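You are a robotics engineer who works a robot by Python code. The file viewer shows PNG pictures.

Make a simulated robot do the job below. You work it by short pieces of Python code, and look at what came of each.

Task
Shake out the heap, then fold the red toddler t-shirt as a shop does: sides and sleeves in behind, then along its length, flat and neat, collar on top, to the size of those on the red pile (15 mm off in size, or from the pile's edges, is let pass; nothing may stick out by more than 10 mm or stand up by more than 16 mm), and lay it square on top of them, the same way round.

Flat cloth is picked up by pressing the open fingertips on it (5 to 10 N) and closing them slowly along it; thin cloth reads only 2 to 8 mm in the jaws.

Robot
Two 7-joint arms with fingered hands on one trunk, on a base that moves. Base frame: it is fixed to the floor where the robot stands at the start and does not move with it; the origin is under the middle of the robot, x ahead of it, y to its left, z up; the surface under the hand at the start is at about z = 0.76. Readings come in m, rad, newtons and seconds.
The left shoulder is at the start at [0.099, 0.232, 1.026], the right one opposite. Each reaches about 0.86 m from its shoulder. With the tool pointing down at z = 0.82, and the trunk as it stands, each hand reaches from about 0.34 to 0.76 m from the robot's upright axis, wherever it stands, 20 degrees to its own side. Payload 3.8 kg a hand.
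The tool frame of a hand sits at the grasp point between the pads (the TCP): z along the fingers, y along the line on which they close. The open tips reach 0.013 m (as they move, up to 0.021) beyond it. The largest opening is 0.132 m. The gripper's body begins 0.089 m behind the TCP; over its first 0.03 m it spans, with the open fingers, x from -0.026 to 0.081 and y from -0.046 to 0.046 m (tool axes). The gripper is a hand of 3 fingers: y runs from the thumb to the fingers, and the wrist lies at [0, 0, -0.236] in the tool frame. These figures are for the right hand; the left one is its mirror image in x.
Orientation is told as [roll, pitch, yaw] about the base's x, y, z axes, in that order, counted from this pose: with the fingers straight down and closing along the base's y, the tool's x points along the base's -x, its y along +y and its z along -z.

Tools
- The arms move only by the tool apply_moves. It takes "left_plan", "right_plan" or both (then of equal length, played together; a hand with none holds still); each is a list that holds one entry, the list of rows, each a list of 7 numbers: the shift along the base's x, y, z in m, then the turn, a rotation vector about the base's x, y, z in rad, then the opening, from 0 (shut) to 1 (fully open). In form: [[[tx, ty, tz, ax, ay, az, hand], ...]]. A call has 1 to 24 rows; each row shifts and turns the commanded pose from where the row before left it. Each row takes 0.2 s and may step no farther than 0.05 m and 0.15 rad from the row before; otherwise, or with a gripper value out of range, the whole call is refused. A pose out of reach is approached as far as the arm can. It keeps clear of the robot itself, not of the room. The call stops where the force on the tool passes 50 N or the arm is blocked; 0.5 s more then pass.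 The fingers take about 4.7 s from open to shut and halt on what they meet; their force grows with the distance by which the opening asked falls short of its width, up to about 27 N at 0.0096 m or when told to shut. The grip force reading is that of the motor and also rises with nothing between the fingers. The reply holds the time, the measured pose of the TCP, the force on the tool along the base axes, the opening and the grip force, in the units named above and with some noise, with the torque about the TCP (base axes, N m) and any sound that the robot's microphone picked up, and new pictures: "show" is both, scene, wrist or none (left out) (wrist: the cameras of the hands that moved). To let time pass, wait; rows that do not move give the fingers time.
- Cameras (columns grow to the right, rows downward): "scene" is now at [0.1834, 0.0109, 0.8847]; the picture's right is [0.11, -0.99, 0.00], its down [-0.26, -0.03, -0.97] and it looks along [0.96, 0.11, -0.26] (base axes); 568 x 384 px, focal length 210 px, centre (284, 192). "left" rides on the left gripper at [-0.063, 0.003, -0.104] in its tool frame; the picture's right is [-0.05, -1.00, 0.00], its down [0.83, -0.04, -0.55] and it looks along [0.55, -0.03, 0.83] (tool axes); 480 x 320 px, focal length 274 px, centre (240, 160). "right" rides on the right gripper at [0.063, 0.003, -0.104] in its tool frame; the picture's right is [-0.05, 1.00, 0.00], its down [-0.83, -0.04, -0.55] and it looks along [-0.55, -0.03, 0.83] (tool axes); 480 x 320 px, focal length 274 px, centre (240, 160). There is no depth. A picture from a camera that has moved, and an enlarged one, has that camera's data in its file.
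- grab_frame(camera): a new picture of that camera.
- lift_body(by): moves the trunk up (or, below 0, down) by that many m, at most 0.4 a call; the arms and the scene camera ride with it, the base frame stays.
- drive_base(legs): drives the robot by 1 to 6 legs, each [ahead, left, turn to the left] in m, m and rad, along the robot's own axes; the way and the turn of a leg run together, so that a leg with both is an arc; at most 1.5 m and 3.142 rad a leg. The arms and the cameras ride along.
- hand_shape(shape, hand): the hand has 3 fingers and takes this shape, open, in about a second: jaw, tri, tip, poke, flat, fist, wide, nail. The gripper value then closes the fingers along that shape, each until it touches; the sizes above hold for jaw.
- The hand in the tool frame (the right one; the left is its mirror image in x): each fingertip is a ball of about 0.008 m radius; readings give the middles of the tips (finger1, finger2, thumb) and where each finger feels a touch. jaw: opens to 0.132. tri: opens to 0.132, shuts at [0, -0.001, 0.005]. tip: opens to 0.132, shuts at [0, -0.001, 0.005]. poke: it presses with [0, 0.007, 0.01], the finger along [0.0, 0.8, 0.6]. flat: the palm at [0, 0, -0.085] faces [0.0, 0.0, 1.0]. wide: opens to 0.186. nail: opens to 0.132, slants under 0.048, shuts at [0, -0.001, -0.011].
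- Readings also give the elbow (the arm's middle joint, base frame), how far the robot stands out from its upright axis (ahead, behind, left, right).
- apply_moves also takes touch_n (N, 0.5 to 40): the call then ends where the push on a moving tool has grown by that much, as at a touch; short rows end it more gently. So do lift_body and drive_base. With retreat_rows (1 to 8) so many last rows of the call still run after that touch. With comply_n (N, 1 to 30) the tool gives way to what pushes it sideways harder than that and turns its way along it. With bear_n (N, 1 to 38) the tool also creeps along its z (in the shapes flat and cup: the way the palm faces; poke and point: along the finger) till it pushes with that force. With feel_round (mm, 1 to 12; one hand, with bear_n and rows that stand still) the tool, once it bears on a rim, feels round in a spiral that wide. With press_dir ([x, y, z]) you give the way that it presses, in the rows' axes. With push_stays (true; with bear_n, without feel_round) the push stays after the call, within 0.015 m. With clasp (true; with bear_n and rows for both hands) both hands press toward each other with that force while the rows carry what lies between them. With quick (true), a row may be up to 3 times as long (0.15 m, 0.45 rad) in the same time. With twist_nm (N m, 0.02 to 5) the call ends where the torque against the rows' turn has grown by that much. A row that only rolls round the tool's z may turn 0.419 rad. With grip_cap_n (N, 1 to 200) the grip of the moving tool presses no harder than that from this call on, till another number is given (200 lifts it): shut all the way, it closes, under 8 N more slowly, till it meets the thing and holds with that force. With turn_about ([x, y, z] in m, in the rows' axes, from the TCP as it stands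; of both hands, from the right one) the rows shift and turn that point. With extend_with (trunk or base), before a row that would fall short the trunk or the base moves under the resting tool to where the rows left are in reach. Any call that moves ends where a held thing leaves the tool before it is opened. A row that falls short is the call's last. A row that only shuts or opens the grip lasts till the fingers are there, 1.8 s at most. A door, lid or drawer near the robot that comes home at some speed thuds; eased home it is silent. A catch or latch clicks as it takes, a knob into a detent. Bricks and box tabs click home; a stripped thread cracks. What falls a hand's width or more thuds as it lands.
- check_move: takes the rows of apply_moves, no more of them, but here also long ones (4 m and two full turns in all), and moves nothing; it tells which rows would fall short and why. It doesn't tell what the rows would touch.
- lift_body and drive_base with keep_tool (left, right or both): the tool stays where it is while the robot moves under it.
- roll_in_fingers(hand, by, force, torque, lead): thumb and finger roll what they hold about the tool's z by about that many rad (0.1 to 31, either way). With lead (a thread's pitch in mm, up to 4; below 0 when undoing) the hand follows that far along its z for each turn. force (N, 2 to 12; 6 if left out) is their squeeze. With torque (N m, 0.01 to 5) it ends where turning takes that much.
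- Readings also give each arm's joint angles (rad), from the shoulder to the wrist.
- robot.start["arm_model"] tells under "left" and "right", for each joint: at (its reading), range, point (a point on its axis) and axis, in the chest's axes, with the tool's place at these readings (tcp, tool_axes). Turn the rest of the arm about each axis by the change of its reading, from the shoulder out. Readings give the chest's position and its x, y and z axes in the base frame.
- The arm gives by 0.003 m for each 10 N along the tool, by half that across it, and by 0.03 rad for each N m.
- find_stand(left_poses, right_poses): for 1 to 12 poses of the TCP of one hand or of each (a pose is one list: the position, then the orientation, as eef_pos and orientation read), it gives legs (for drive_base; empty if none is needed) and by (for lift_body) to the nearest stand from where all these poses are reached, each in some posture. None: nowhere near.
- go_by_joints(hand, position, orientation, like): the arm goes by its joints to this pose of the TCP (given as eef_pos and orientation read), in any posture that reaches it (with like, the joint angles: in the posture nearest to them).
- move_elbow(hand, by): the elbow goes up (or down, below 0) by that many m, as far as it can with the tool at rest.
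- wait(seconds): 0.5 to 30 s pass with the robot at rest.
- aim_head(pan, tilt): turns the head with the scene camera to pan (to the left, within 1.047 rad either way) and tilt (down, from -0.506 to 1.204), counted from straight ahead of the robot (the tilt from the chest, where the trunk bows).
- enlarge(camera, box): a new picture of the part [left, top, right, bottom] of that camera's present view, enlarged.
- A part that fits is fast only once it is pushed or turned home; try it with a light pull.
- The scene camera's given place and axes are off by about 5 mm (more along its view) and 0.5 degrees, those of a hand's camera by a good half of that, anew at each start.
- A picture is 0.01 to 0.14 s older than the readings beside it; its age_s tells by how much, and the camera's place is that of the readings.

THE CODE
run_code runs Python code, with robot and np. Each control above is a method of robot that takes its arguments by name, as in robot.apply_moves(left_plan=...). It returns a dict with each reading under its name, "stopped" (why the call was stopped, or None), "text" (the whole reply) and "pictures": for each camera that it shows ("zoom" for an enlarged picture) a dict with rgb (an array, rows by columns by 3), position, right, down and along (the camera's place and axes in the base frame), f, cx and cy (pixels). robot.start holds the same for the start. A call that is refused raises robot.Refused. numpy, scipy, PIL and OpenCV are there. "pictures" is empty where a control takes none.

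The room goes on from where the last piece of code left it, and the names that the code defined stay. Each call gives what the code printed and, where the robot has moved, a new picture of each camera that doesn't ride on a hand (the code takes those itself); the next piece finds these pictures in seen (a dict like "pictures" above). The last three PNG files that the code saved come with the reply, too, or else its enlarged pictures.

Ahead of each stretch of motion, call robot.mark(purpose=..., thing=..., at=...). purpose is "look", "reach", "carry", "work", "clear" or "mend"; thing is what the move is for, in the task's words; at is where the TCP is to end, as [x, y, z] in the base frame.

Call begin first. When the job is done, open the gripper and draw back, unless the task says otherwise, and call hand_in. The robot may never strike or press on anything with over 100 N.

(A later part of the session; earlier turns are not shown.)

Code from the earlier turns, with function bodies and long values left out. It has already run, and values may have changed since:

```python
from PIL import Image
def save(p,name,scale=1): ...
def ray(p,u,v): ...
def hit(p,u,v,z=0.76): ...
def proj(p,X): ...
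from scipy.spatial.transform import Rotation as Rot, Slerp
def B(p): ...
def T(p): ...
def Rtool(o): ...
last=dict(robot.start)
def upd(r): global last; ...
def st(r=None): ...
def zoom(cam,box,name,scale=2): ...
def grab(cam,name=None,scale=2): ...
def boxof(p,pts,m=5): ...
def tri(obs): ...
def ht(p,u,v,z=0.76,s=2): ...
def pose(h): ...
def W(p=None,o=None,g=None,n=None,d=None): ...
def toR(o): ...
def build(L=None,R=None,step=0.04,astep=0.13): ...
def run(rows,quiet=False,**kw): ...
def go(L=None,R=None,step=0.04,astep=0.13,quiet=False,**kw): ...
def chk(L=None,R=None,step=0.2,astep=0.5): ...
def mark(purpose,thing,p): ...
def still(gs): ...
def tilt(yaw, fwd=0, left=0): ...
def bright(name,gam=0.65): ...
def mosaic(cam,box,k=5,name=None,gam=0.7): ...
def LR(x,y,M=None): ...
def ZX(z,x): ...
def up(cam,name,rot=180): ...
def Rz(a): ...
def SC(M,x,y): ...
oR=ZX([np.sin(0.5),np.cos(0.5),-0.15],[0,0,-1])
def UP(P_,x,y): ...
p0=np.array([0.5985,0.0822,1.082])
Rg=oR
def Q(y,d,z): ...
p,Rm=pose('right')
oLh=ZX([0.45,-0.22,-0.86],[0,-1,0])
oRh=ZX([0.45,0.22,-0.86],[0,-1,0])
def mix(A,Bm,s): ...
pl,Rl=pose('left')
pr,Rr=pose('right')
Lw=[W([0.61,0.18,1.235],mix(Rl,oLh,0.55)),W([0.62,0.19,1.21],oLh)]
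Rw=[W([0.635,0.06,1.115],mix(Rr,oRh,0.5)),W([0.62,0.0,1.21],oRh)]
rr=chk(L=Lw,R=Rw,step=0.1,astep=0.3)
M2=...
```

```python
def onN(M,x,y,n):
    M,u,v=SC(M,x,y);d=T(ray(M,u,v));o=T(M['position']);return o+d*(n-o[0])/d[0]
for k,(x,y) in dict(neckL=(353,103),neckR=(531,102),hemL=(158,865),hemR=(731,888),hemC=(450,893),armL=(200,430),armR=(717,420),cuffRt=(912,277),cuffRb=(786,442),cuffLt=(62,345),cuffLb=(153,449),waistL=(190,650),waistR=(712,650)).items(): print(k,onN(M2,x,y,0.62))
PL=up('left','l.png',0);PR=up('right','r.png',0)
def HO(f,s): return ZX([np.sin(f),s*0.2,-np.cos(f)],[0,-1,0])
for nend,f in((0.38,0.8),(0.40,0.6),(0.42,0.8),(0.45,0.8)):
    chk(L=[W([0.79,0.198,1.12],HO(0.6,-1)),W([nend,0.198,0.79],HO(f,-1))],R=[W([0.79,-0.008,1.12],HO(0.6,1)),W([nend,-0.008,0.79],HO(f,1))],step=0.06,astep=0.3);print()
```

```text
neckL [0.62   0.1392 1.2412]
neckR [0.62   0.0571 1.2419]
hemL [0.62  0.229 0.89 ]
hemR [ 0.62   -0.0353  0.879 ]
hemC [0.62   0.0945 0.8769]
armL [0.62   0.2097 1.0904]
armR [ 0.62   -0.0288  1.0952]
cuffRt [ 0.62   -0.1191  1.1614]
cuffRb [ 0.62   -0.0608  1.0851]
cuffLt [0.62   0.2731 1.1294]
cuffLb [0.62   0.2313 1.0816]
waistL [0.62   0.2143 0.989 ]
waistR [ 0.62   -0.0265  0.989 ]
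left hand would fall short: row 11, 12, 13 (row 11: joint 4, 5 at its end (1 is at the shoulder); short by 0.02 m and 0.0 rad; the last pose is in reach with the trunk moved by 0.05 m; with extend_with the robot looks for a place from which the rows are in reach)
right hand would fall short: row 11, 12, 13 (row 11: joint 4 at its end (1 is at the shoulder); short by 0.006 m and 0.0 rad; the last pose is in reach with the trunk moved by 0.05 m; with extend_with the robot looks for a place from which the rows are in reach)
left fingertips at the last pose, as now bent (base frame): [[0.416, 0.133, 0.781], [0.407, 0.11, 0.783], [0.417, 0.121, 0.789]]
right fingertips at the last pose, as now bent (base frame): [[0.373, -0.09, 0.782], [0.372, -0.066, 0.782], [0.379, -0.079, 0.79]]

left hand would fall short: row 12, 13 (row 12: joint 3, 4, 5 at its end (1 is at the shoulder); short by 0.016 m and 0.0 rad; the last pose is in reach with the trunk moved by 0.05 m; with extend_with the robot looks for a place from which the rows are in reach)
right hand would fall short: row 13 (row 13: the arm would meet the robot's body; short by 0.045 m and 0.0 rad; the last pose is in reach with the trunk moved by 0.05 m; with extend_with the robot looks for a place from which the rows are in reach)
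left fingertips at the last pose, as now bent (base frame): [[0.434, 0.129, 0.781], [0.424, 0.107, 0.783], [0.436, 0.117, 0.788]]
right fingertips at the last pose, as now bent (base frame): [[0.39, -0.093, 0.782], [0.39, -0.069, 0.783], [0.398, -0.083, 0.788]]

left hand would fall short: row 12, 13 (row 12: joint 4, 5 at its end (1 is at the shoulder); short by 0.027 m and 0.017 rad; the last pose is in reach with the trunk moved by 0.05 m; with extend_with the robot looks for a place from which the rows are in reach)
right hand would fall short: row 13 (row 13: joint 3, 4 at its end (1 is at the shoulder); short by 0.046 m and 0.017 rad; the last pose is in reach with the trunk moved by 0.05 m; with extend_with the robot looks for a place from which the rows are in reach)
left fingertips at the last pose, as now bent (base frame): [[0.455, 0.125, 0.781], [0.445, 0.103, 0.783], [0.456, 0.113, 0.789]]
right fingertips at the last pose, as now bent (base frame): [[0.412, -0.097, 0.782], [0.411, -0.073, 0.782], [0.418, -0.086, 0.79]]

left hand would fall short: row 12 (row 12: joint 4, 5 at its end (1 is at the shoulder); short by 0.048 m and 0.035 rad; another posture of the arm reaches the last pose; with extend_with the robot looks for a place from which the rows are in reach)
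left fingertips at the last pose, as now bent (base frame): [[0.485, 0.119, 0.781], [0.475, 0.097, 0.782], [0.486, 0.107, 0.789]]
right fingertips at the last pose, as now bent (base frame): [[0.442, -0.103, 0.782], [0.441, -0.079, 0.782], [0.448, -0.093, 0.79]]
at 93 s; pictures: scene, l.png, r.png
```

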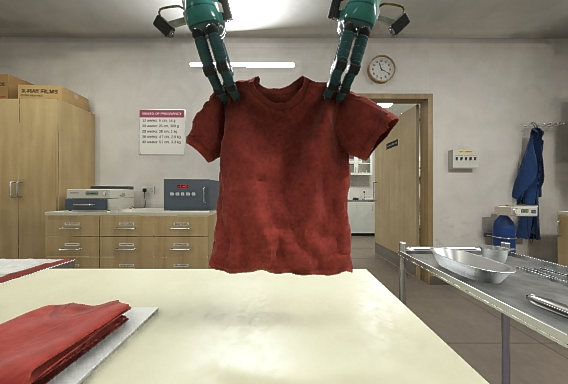

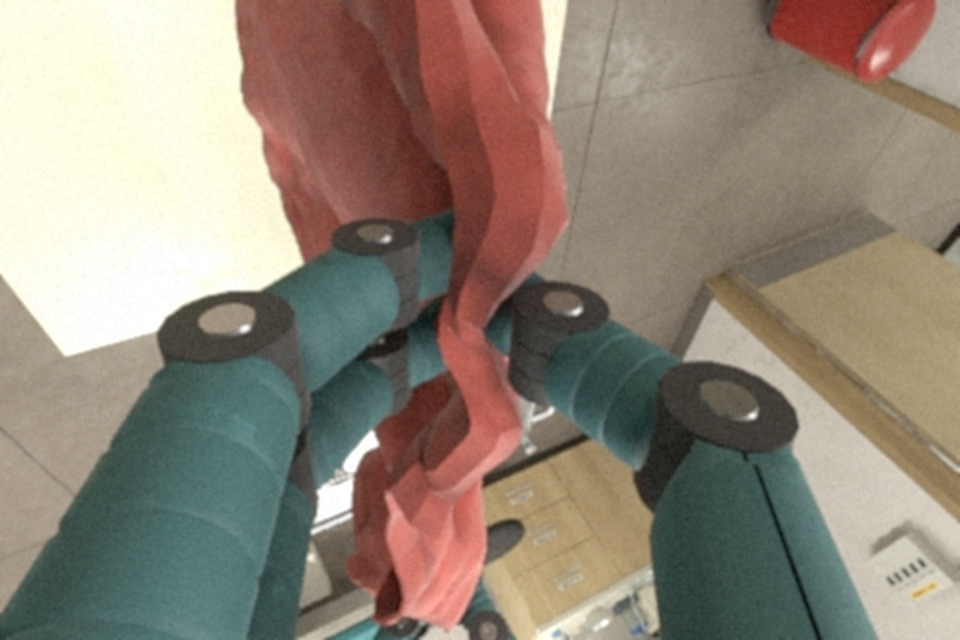

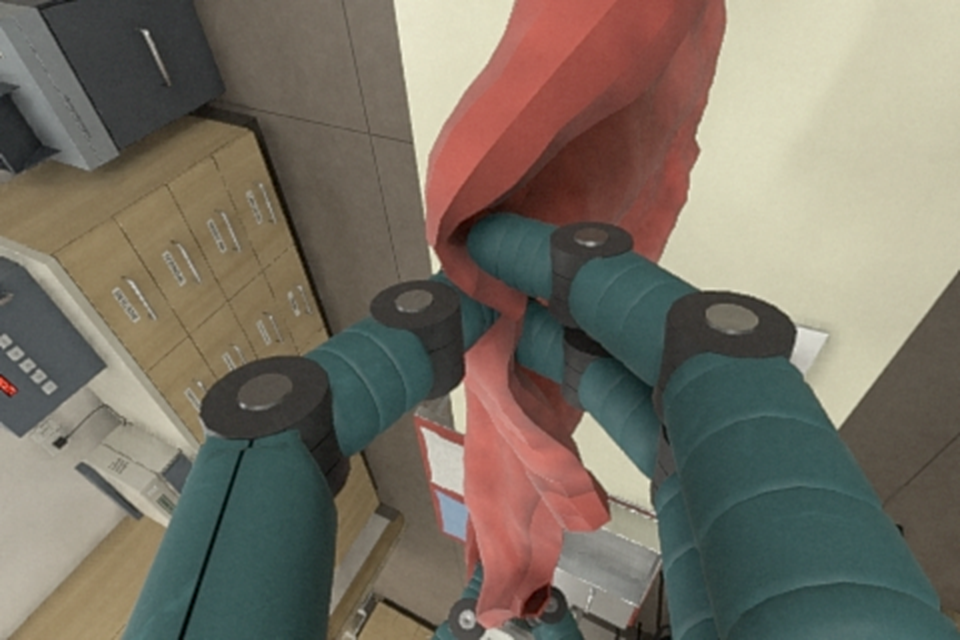

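```python
def short(r): print([l[:150] for l in r['text'].split('\n') if 'fingertips' not in l])
def chk(L=None,R=None,step=0.1,astep=0.4):
    rows=build(L,R,step,astep)
    r=robot.check_move(**{h+'_plan':[v] for h,v in rows.items()});short(r);return 'fall short' not in r['text']
for nend,f in((0.44,0.15),(0.44,0.3),(0.44,0.45),(0.42,0.3),(0.46,0.45),(0.46,0.6)):
    print(nend,f);chk(L=[W([0.83,0.198,1.12],HO(0.7,-1)),W([nend,0.198,0.785],HO(f,-1))],R=[W([0.83,-0.008,1.12],HO(0.7,1)),W([nend,-0.008,0.785],HO(f,1))],step=0.06,astep=0.3)
```

```text
0.44 0.15
['every row is in reach']
0.44 0.3
['every row is in reach']
0.44 0.45
['every row is in reach']
0.42 0.3
['every row is in reach']
0.46 0.45
['every row is in reach']
0.46 0.6
['every row is in reach']
at 93 s; pictures: scene
```

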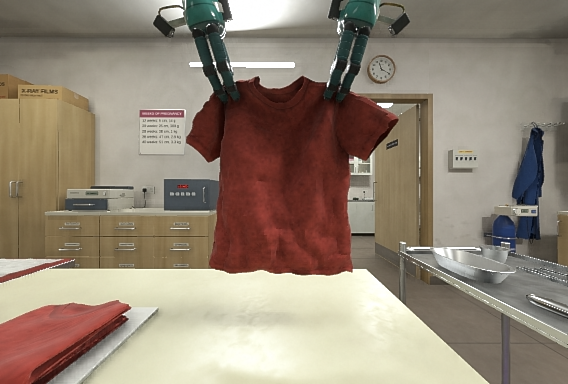

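```python
def HO2(f,s,yaw=0): return Rz(yaw)@ZX([np.sin(f),s*0.15,-np.cos(f)],[0,-1,0])
TC=0.09
mark('carry','red toddler t-shirt: out over the counter, to lay it face down',[0.82,TC-0.1,1.13])
Lw=[W([0.82,TC+0.101,1.13],HO2(0.65,-1))];Rw=[W([0.82,TC-0.101,1.13],HO2(0.65,1,0.2))]
if chk(L=Lw,R=Rw):
    r=go(L=Lw,R=Rw,step=0.025);print(last['left_fingertips'],last['right_fingertips'])
    r=upd(robot.aim_head(pan=0.0,tilt=0.3))
    M2=mosaic('scene',[200,45,380,220],4,'m2.png',0.6)
    PL=up('left','l.png',0);PR=up('right','r.png',0)
```

```text
['every row is in reach']
  >> left joints allow a turn about the tool's z of: [3.491, -2.443] | right joints allow a turn about the tool's z of: [5.934, 0.0]
left T [0.8197 0.1907 1.1292] rpyT [-0.651  0.119  1.485] F [-0.1  0.3 -0.3] w 0.0 gf 27.0 q [ 2.26  0.68 -1.48  0.71 -1.47  1.16  0.51]
right T [ 0.8202 -0.01    1.1292] rpyT [-0.655 -0.12   1.859] F [ 0.6  0.4 -0.3] w 0.0 gf 26.9 q [ 2.17  0.65 -1.2   0.61  1.58 -1.23 -2.93]
stopped None t 94.8
[[-0.0116, 0.0032, 0.0053], [0.0123, 0.0064, 0.0061], [-0.0001, -0.0049, 0.0047]] [[0.0119, 0.0023, 0.0037], [-0.0115, 0.0064, 0.006], [0.0004, -0.0047, 0.005]]
at 98 s; pictures: scene, m2.png, l.png, r.png
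```

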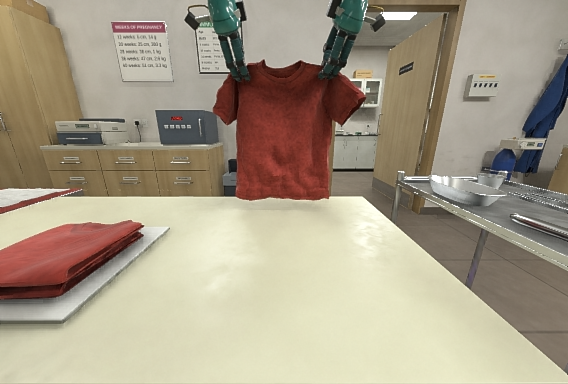

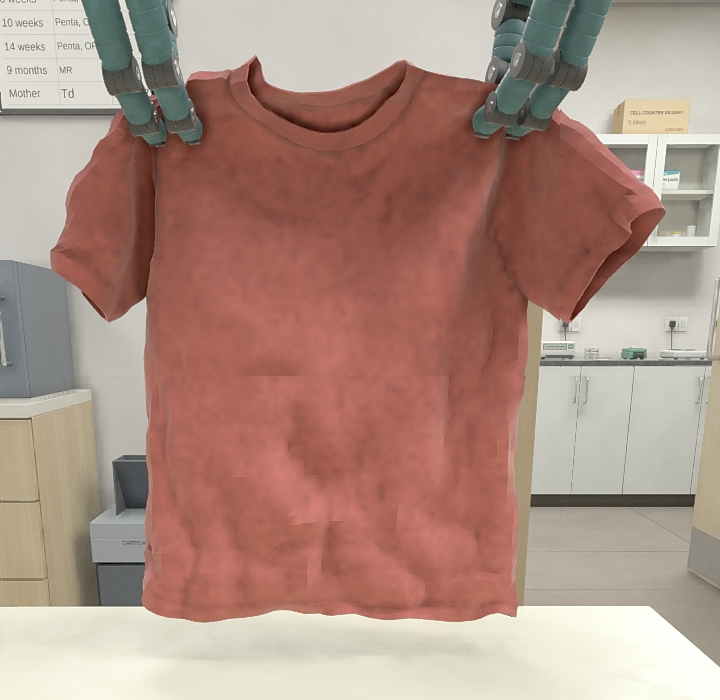

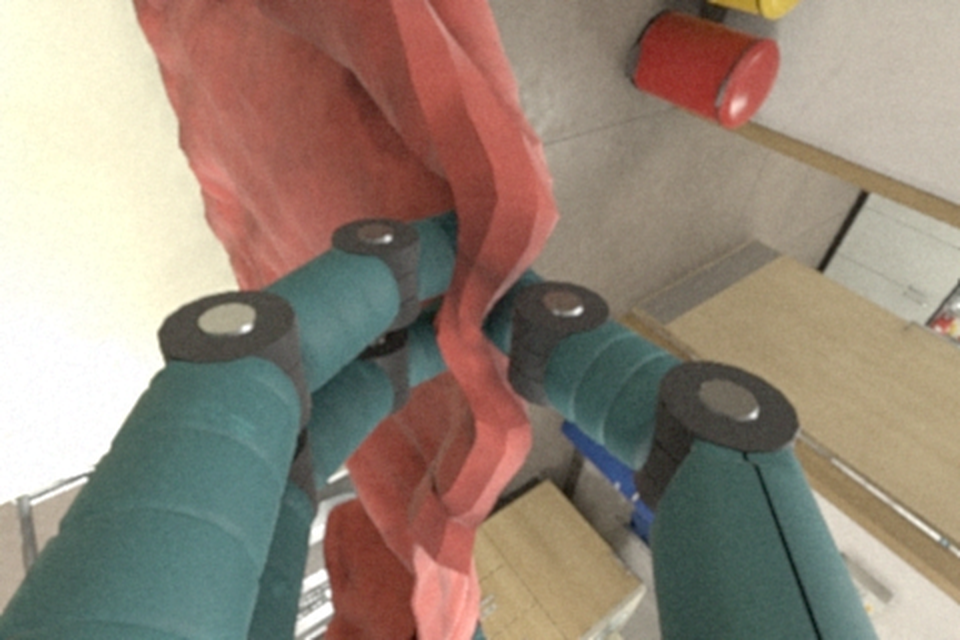

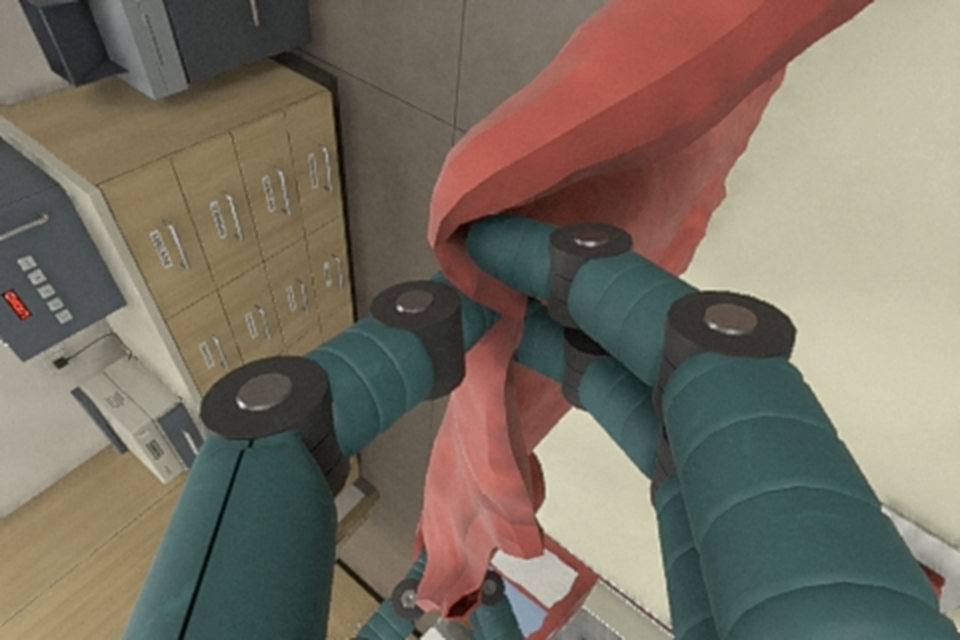

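```python
def both(n,z,f,half=0.102,yr=0.1,tc=None):
    tc=TC if tc is None else tc
    return W([n,tc+half,z],HO2(f,-1)),W([n,tc-half,z],HO2(f,1,yr))
path=[both(0.815,1.10,0.65,yr=0.15),both(0.75,1.055,0.62),both(0.66,0.975,0.58),both(0.56,0.88,0.52)]
Lw,Rw=[list(x) for x in zip(*path)]
mark('work','red toddler t-shirt: lay it out flat, face down',[0.44,TC-0.1,0.79])
if chk(L=Lw,R=Rw):
    r=go(L=Lw,R=Rw,step=0.025);print(last['left_fingertips'],last['right_fingertips'])
    M2=mosaic('scene',[140,130,440,280],3,'m2.png',0.6)
    PL=up('left','l.png',0);PR=up('right','r.png',0)
```

```text
['every row is in reach']
  >> left joints allow a turn about the tool's z of: [5.236, -2.269] | right joints allow a turn about the tool's z of: [5.585, -1.396]
left T [0.5596 0.1924 0.8811] rpyT [-0.527  0.129  1.497] F [-0.1 -0.6  0.4] w 0.0 gf 27.1 q [ 2.06  1.12 -1.75  2.17 -2.11  1.02  1.68]
right T [ 0.5592 -0.0119  0.8813] rpyT [-0.529 -0.127  1.747] F [0.5 0.1 0. ] w 0.0 gf 26.7 q [ 1.81  1.14 -1.44  2.16  1.04 -1.12 -1.7 ]
stopped None t 101.6
[[-0.0116, 0.0032, 0.0053], [0.0123, 0.0064, 0.0061], [-0.0001, -0.0049, 0.0047]] [[0.0119, 0.0023, 0.0037], [-0.0115, 0.0064, 0.006], [0.0, -0.0057, 0.0047]]
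at 102 s; pictures: scene, m2.png, l.png, r.png
```

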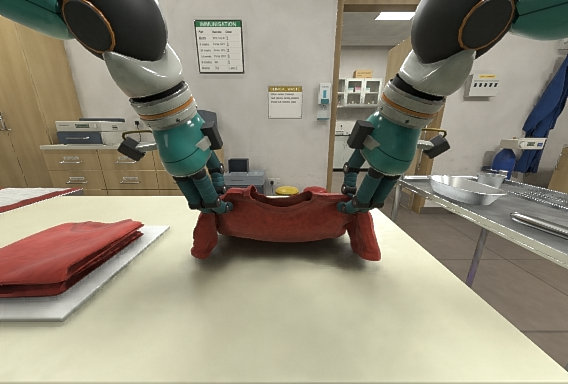

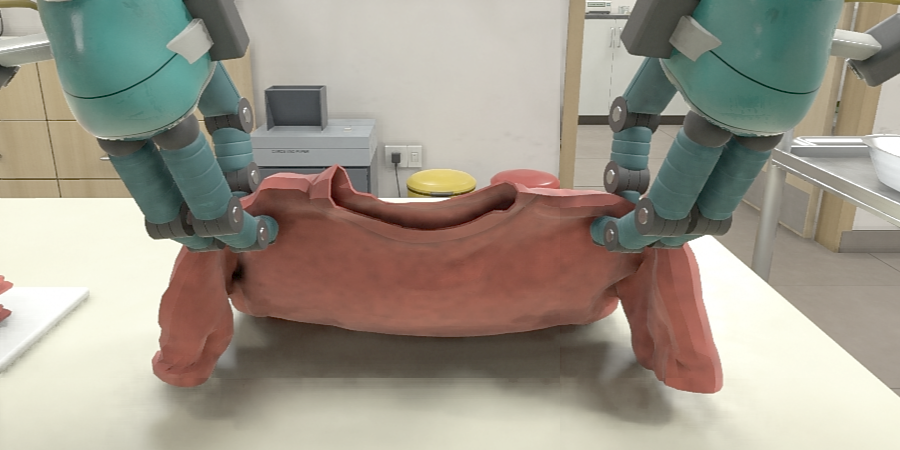

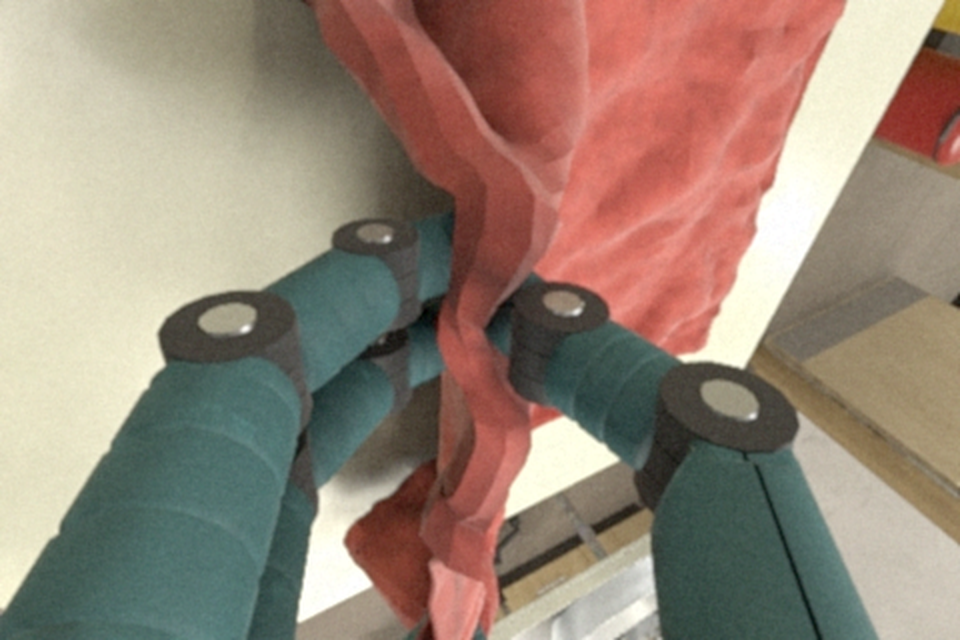

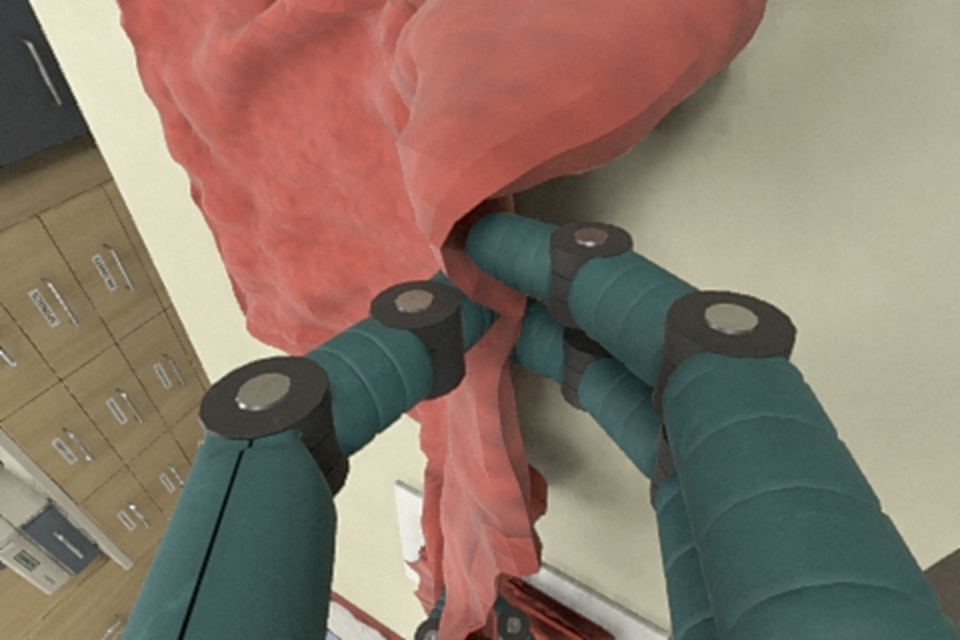

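```python
path=[both(0.53,0.862,0.5,tc=TC-0.006),both(0.485,0.835,0.48,tc=TC-0.015)]
Lw,Rw=[list(x) for x in zip(*path)]
r=go(L=Lw,R=Rw,step=0.015);print(last['left_fingertips'],last['right_fingertips'])
M2=mosaic('scene',[120,170,470,330],3,'m2.png',0.6)
```

```text
>> left joints allow a turn about the tool's z of: [5.76, -2.094] | right joints allow a turn about the tool's z of: [5.411, -2.269]
left T [0.4848 0.1768 0.8342] rpyT [-0.485  0.134  1.495] F [-0.2 -0.1  0. ] w 0.0 gf 27.3 q [ 1.96  1.05 -1.77  2.35 -2.3   1.13  1.93]
right T [ 0.485  -0.0274  0.8347] rpyT [-0.485 -0.138  1.743] F [ 0.6  0.2 -0.2] w 0.0 gf 27.3 q [ 1.7   1.19 -1.51  2.38  0.86 -1.15 -1.52]
stopped None t 104.1
[[-0.0116, 0.0032, 0.0053], [0.0123, 0.0064, 0.0061], [-0.0001, -0.0049, 0.0047]] [[0.0119, 0.0023, 0.0037], [-0.0115, 0.0064, 0.006], [0.0, -0.0057, 0.0047]]
at 104 s; pictures: scene, m2.png
```

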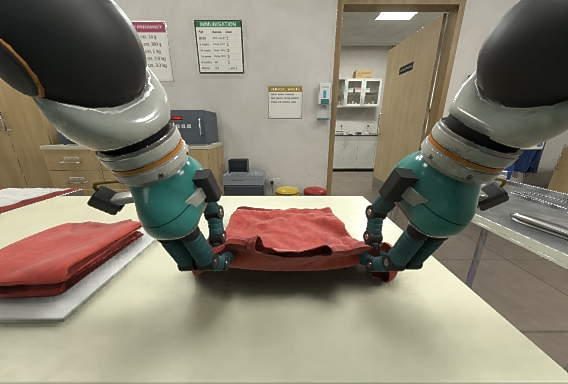

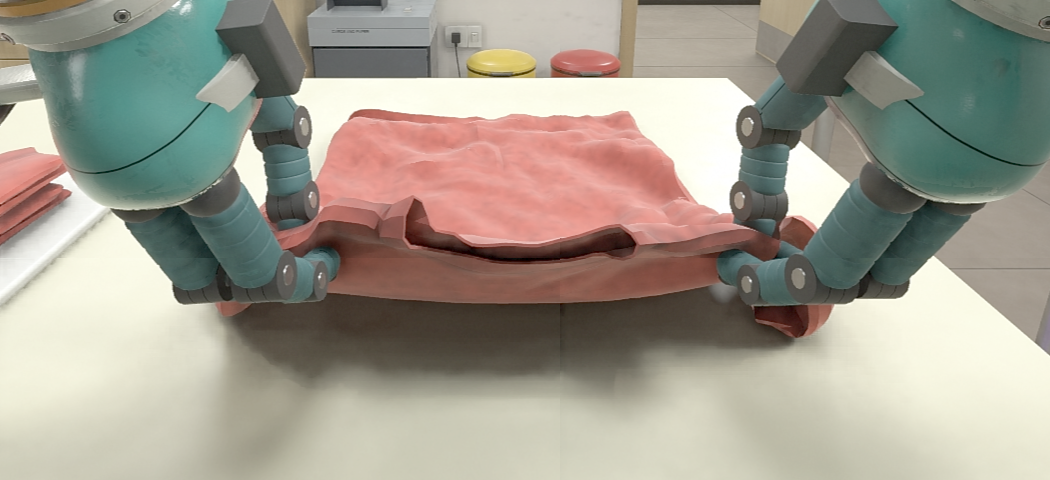

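```python
PL=up('left','l.png',0);PR=up('right','r.png',0)
Ma=mosaic('scene',[340,235,420,300],6,'m1.png',0.6)
```

```text
at 104 s; pictures: l.png, r.png, m1.png
```

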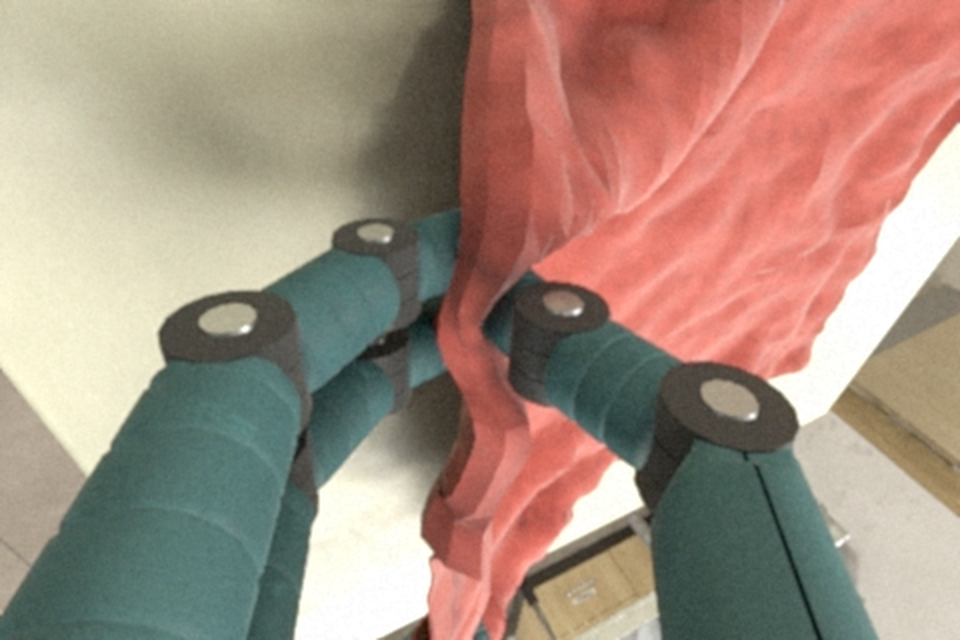

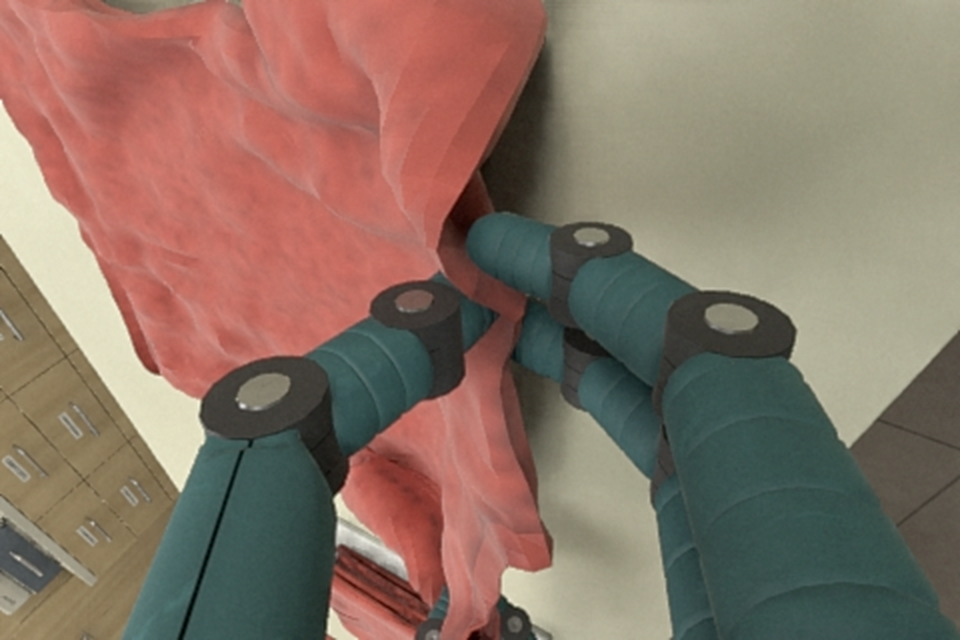

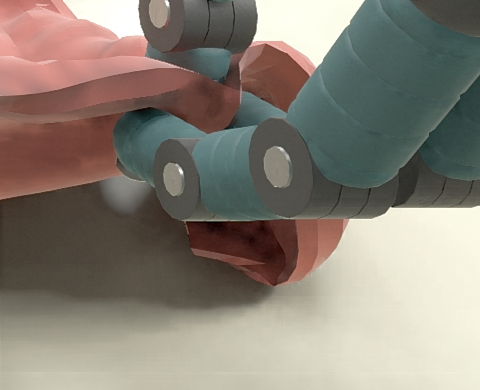

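```python
Ma=mosaic('scene',[165,225,260,295],6,'m1.png',0.6)
Mb=mosaic('right',[150,200,290,320],5,'m2.png',0.7);Image.open('m2.png').rotate(180).save('m2.png')
S=grab('scene')
def sht(M,x,y,z=0.762): return T(hit(*SC(M,x,y),z))
print(sht(M2,225,315),sht(M2,800,337),sht(M2,757,320))
print(sht(M2,355,112),sht(M2,628,112))
```

```text
[0.5321 0.2397 0.762 ] [ 0.513  -0.0716  0.762 ] [ 0.5266 -0.0542  0.762 ]
[0.8576 0.2383 0.762 ] [ 0.8564 -0.0485  0.762 ]
at 104 s; pictures: m1.png, m2.png
```

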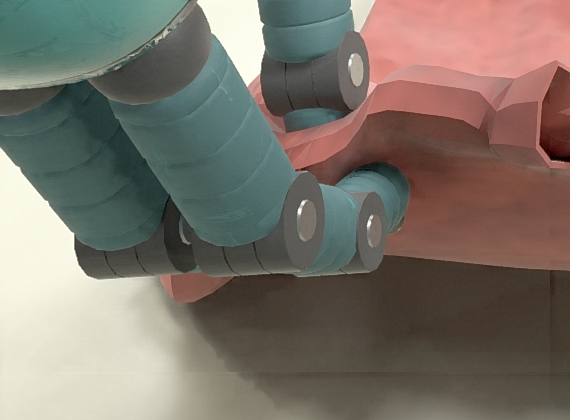

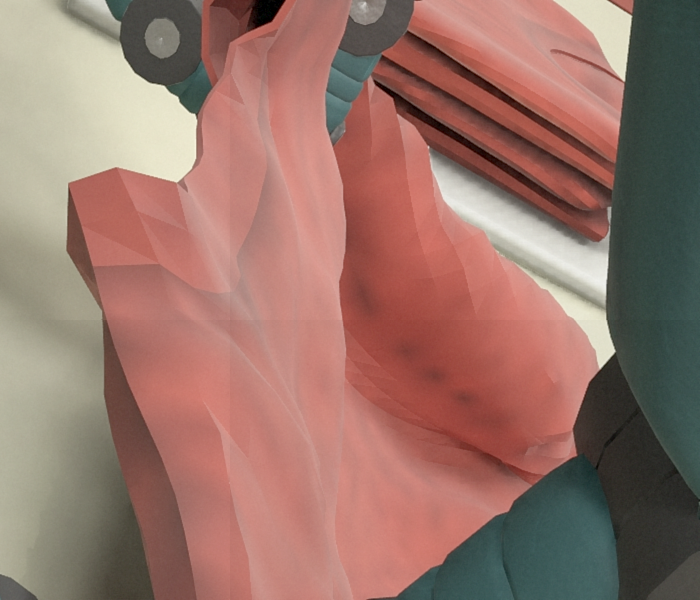

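```python
def pair(l,r_,fl=0.48,fr=0.48,roll=0):
    Rr=Rot.from_euler('x',roll).as_matrix()
    return W(l,Rr@HO2(fl,-1)),W(r_,Rr@HO2(fr,1,0.1))
path=[pair([0.485,0.170,0.832],[0.50,-0.027,0.885],roll=-0.1),pair([0.475,0.135,0.797],[0.505,-0.047,0.885],roll=-0.15)]
Lw,Rw=[list(x) for x in zip(*path)]
print([np.linalg.norm(np.array(a['p'])-b['p']) for a,b in path])
if chk(L=Lw,R=Rw):
    r=go(L=Lw,R=Rw,step=0.015);print(last['left_fingertips'],last['right_fingertips'])
    M2=mosaic('scene',[120,170,470,330],3,'m2.png',0.6)
    PL=up('left','l.png',0);PR=up('right','r.png',0)
```

```text
[np.float64(0.2045556159092192), np.float64(0.2043722094610713)]
['every row is in reach']
  >> left joints allow a turn about the tool's z of: [5.934, -2.094] | right joints allow a turn about the tool's z of: [5.061, -1.396]
left T [0.4747 0.1343 0.7965] rpyT [-0.491  0.283  1.508] F [-0.  -0.4  0.2] w 0.0 gf 27.8 q [ 1.81  0.96 -1.74  2.31 -2.5   1.09  2.08]
right T [ 0.5058 -0.0462  0.8845] rpyT [-0.458  0.019  1.74 ] F [ 0.4  0.4 -0.4] w 0.0 gf 27.1 q [ 1.87  1.19 -1.48  2.33  1.09 -1.3  -1.66]
stopped None t 106.4
[[-0.0116, 0.0032, 0.0053], [0.0123, 0.0064, 0.0061], [-0.0001, -0.0049, 0.0047]] [[0.0119, 0.0023, 0.0037], [-0.0115, 0.0064, 0.006], [0.0, -0.0057, 0.0047]]
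at 107 s; pictures: scene, m2.png, l.png, r.png
```

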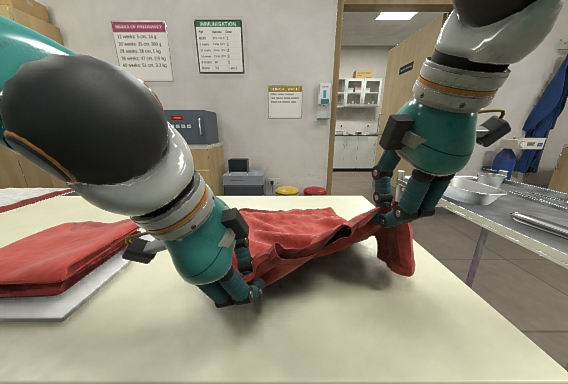

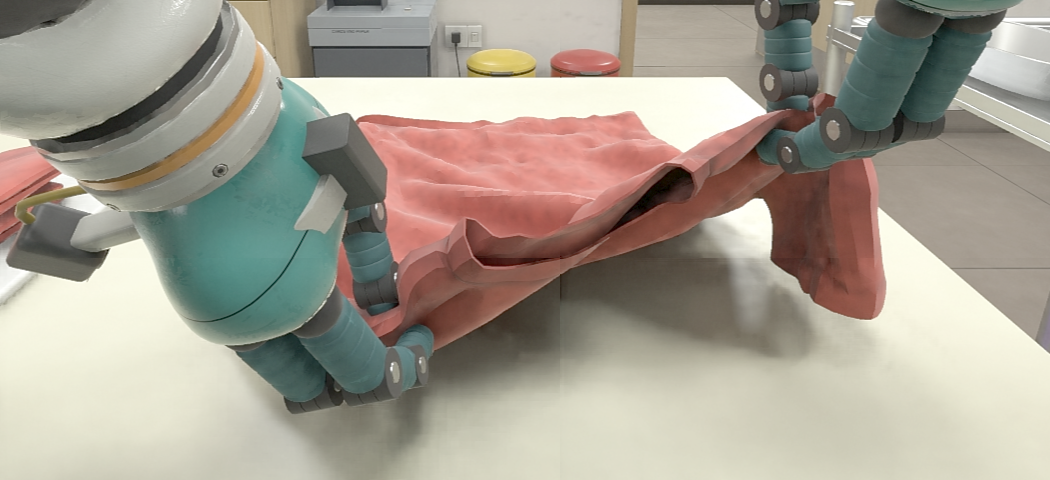

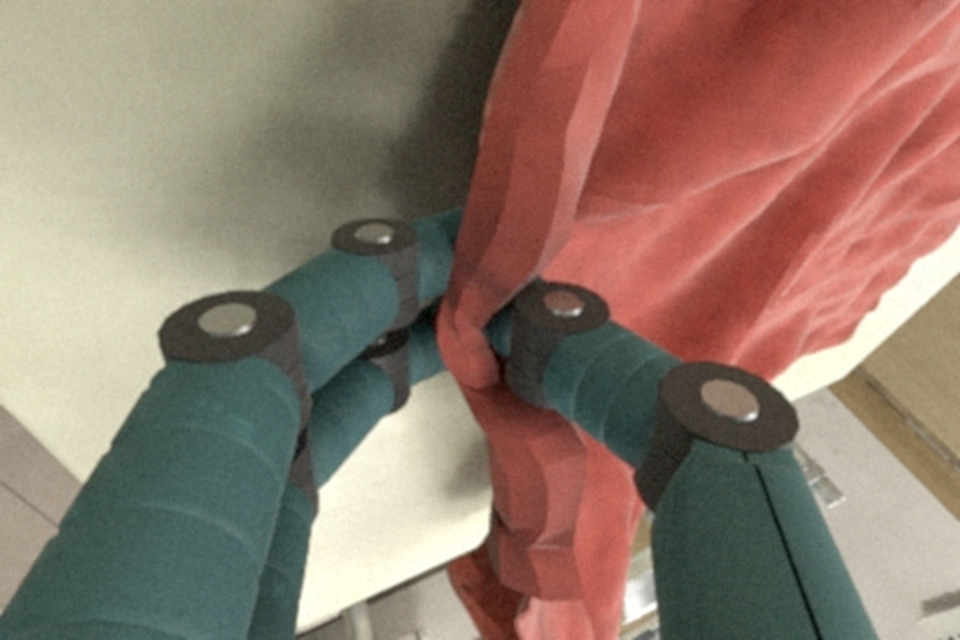

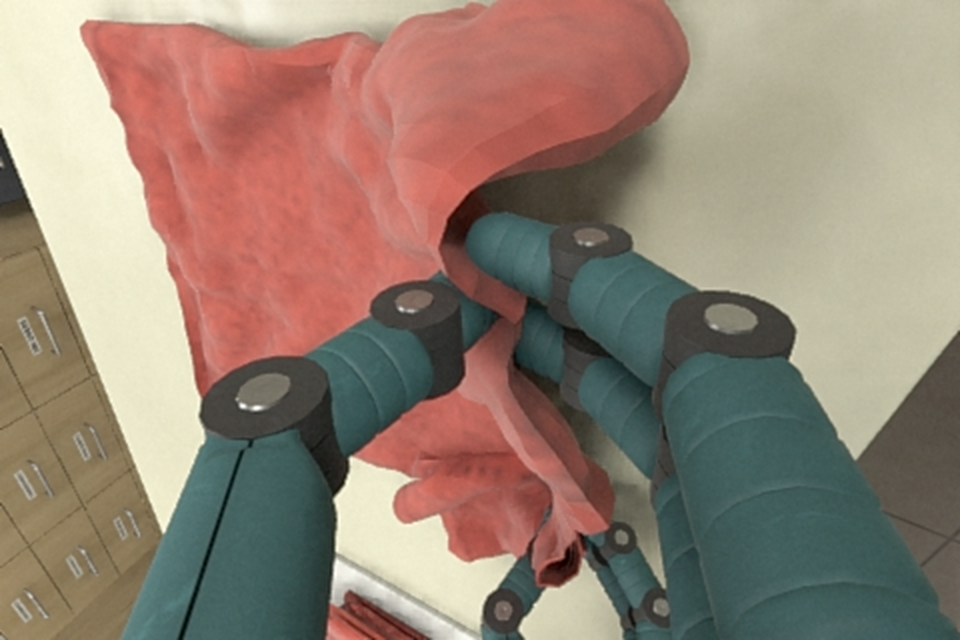

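```python
path=[pair([0.475,0.143,0.797],[0.498,-0.040,0.866],roll=-0.12),pair([0.468,0.172,0.797],[0.478,0.0,0.83],roll=-0.03),pair([0.45,0.187,0.795],[0.452,0.005,0.798],0.45,0.45)]
Lw,Rw=[list(x) for x in zip(*path)]
print([np.linalg.norm(np.array(a['p'])-b['p']) for a,b in path])
if chk(L=Lw,R=Rw):
    r=go(L=Lw,R=Rw,step=0.015);print(last['left_fingertips'],last['right_fingertips'])
    M2=mosaic('scene',[120,170,470,330],3,'m2.png',0.6)
    PL=up('left','l.png',0);PR=up('right','r.png',0)
```

```text
[np.float64(0.19692384314754777), np.float64(0.17542234749312868), np.float64(0.18203571078225284)]
['every row is in reach']
  >> left joints allow a turn about the tool's z of: [5.76, -2.094] | right joints allow a turn about the tool's z of: [5.76, -2.618]
left T [0.4505 0.1883 0.7954] rpyT [-0.457  0.126  1.504] F [ 0.2 -0.2 -0.1] w 0.0 gf 26.7 q [ 1.86  1.03 -1.81  2.41 -2.43  1.18  2.02]
right T [0.4518 0.0052 0.7981] rpyT [-0.454 -0.134  1.735] F [ 0.4  0.1 -0.1] w 0.0 gf 26.8 q [ 1.64  1.03 -1.54  2.39  0.75 -1.26 -1.38]
stopped None t 109.3
[[-0.0116, 0.0032, 0.0053], [0.0123, 0.0064, 0.0061], [-0.0001, -0.0049, 0.0047]] [[0.0119, 0.0023, 0.0037], [-0.0115, 0.0064, 0.006], [0.0, -0.0057, 0.0047]]
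at 110 s; pictures: scene, m2.png, l.png, r.png
```

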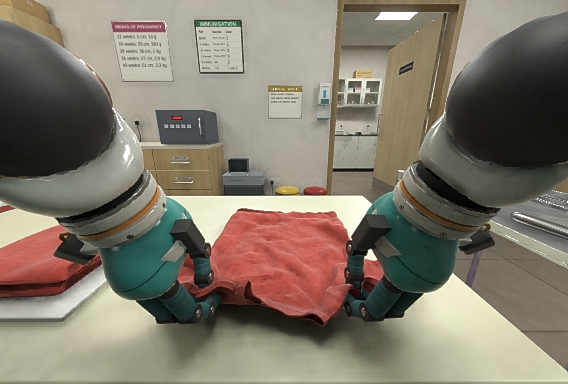

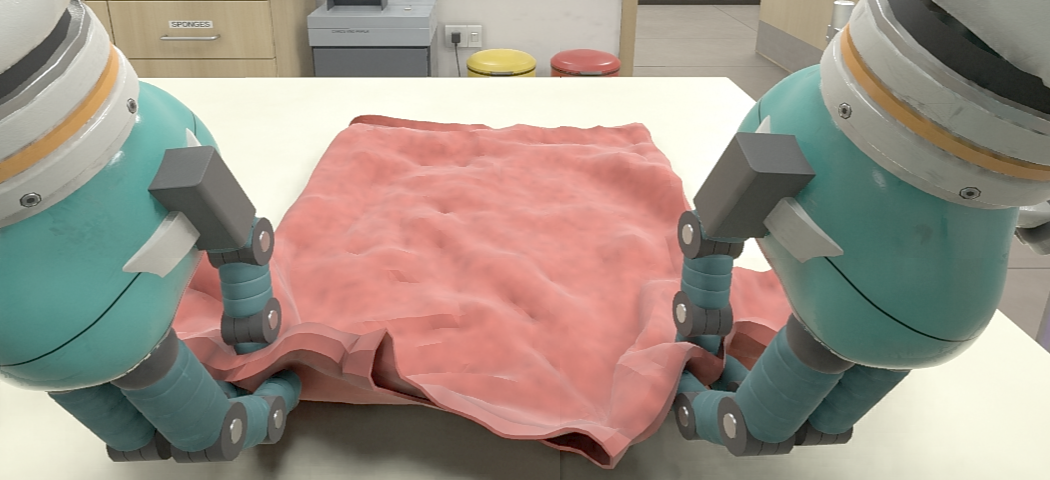

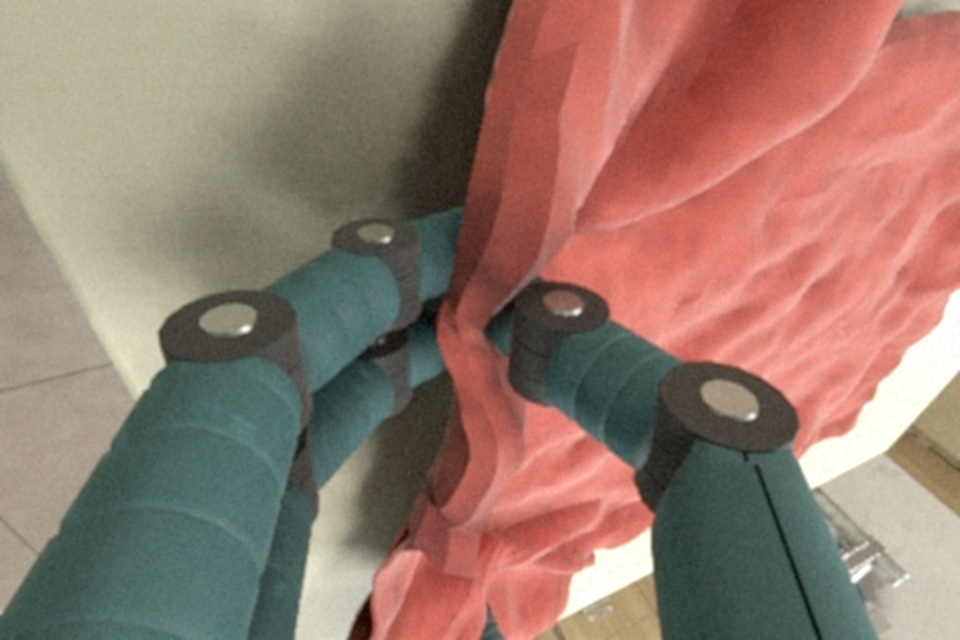

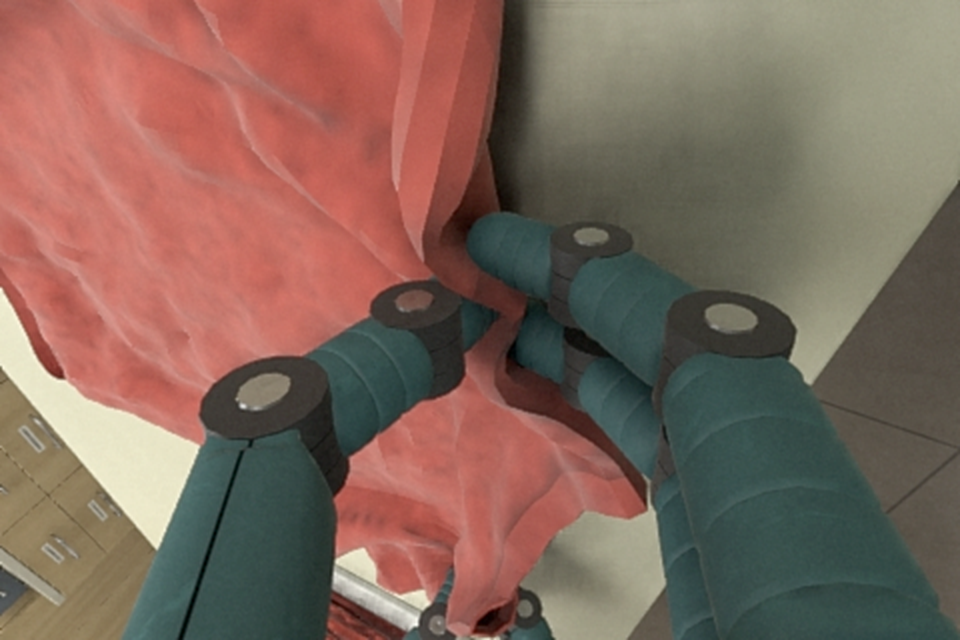

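```python
path=[pair([0.428,0.188,0.790],[0.428,-0.016,0.790],0.42,0.42)]
Lw,Rw=[list(x) for x in zip(*path)]
if chk(L=Lw,R=Rw):
    r=go(L=Lw,R=Rw,step=0.008,quiet=True)
    mark('clear','red toddler t-shirt: let the shoulders go',[0.42,-0.03,0.86])
    r=go(L=[W(d=[-0.008,0,0.001],g=0.25,n=5),W(d=[-0.008,0.004,0.025],n=2),W(d=[0.005,0.015,0.045],n=2)],R=[W(d=[-0.008,0,0.001],g=0.25,n=5),W(d=[-0.008,-0.004,0.025],n=2),W(d=[0.005,-0.015,0.045],n=2)])
    M2=mosaic('scene',[120,170,470,350],3,'m2.png',0.6)
    PL=up('left','l.png',0);PR=up('right','r.png',0)
```

```text
['every row is in reach']
  >> left joints allow a turn about the tool's z of: [5.934, -2.094] | right joints allow a turn about the tool's z of: [5.585, -2.618]
  >> left hand out of reach, approached as far as the arm can: row 7 (row 7: joint 4 at its end (1 is at the shoulder); short by 0.003 m and 0.0 rad) | left joints allow a turn about the tool's z of: [5.934, -0.349] | right joints allow a turn about the tool's z of: [5.061, 0.0]
left T [0.4132 0.191  0.8122] rpyT [-0.422  0.138  1.506] F [0.1 0.  0.2] w 0.0336 gf 0.0 q [ 2.5   0.66 -2.48  2.51 -2.66  0.8   2.76]
right T [ 0.4122 -0.02    0.8148] rpyT [-0.417 -0.136  1.726] F [ 0.4  0.1 -0.1] w 0.0332 gf 0.0 q [ 0.7   0.51 -0.48  2.51  0.51 -2.01 -2.2 ]
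stopped None t 113.8
at 114 s; pictures: scene, m2.png, l.png, r.png
```

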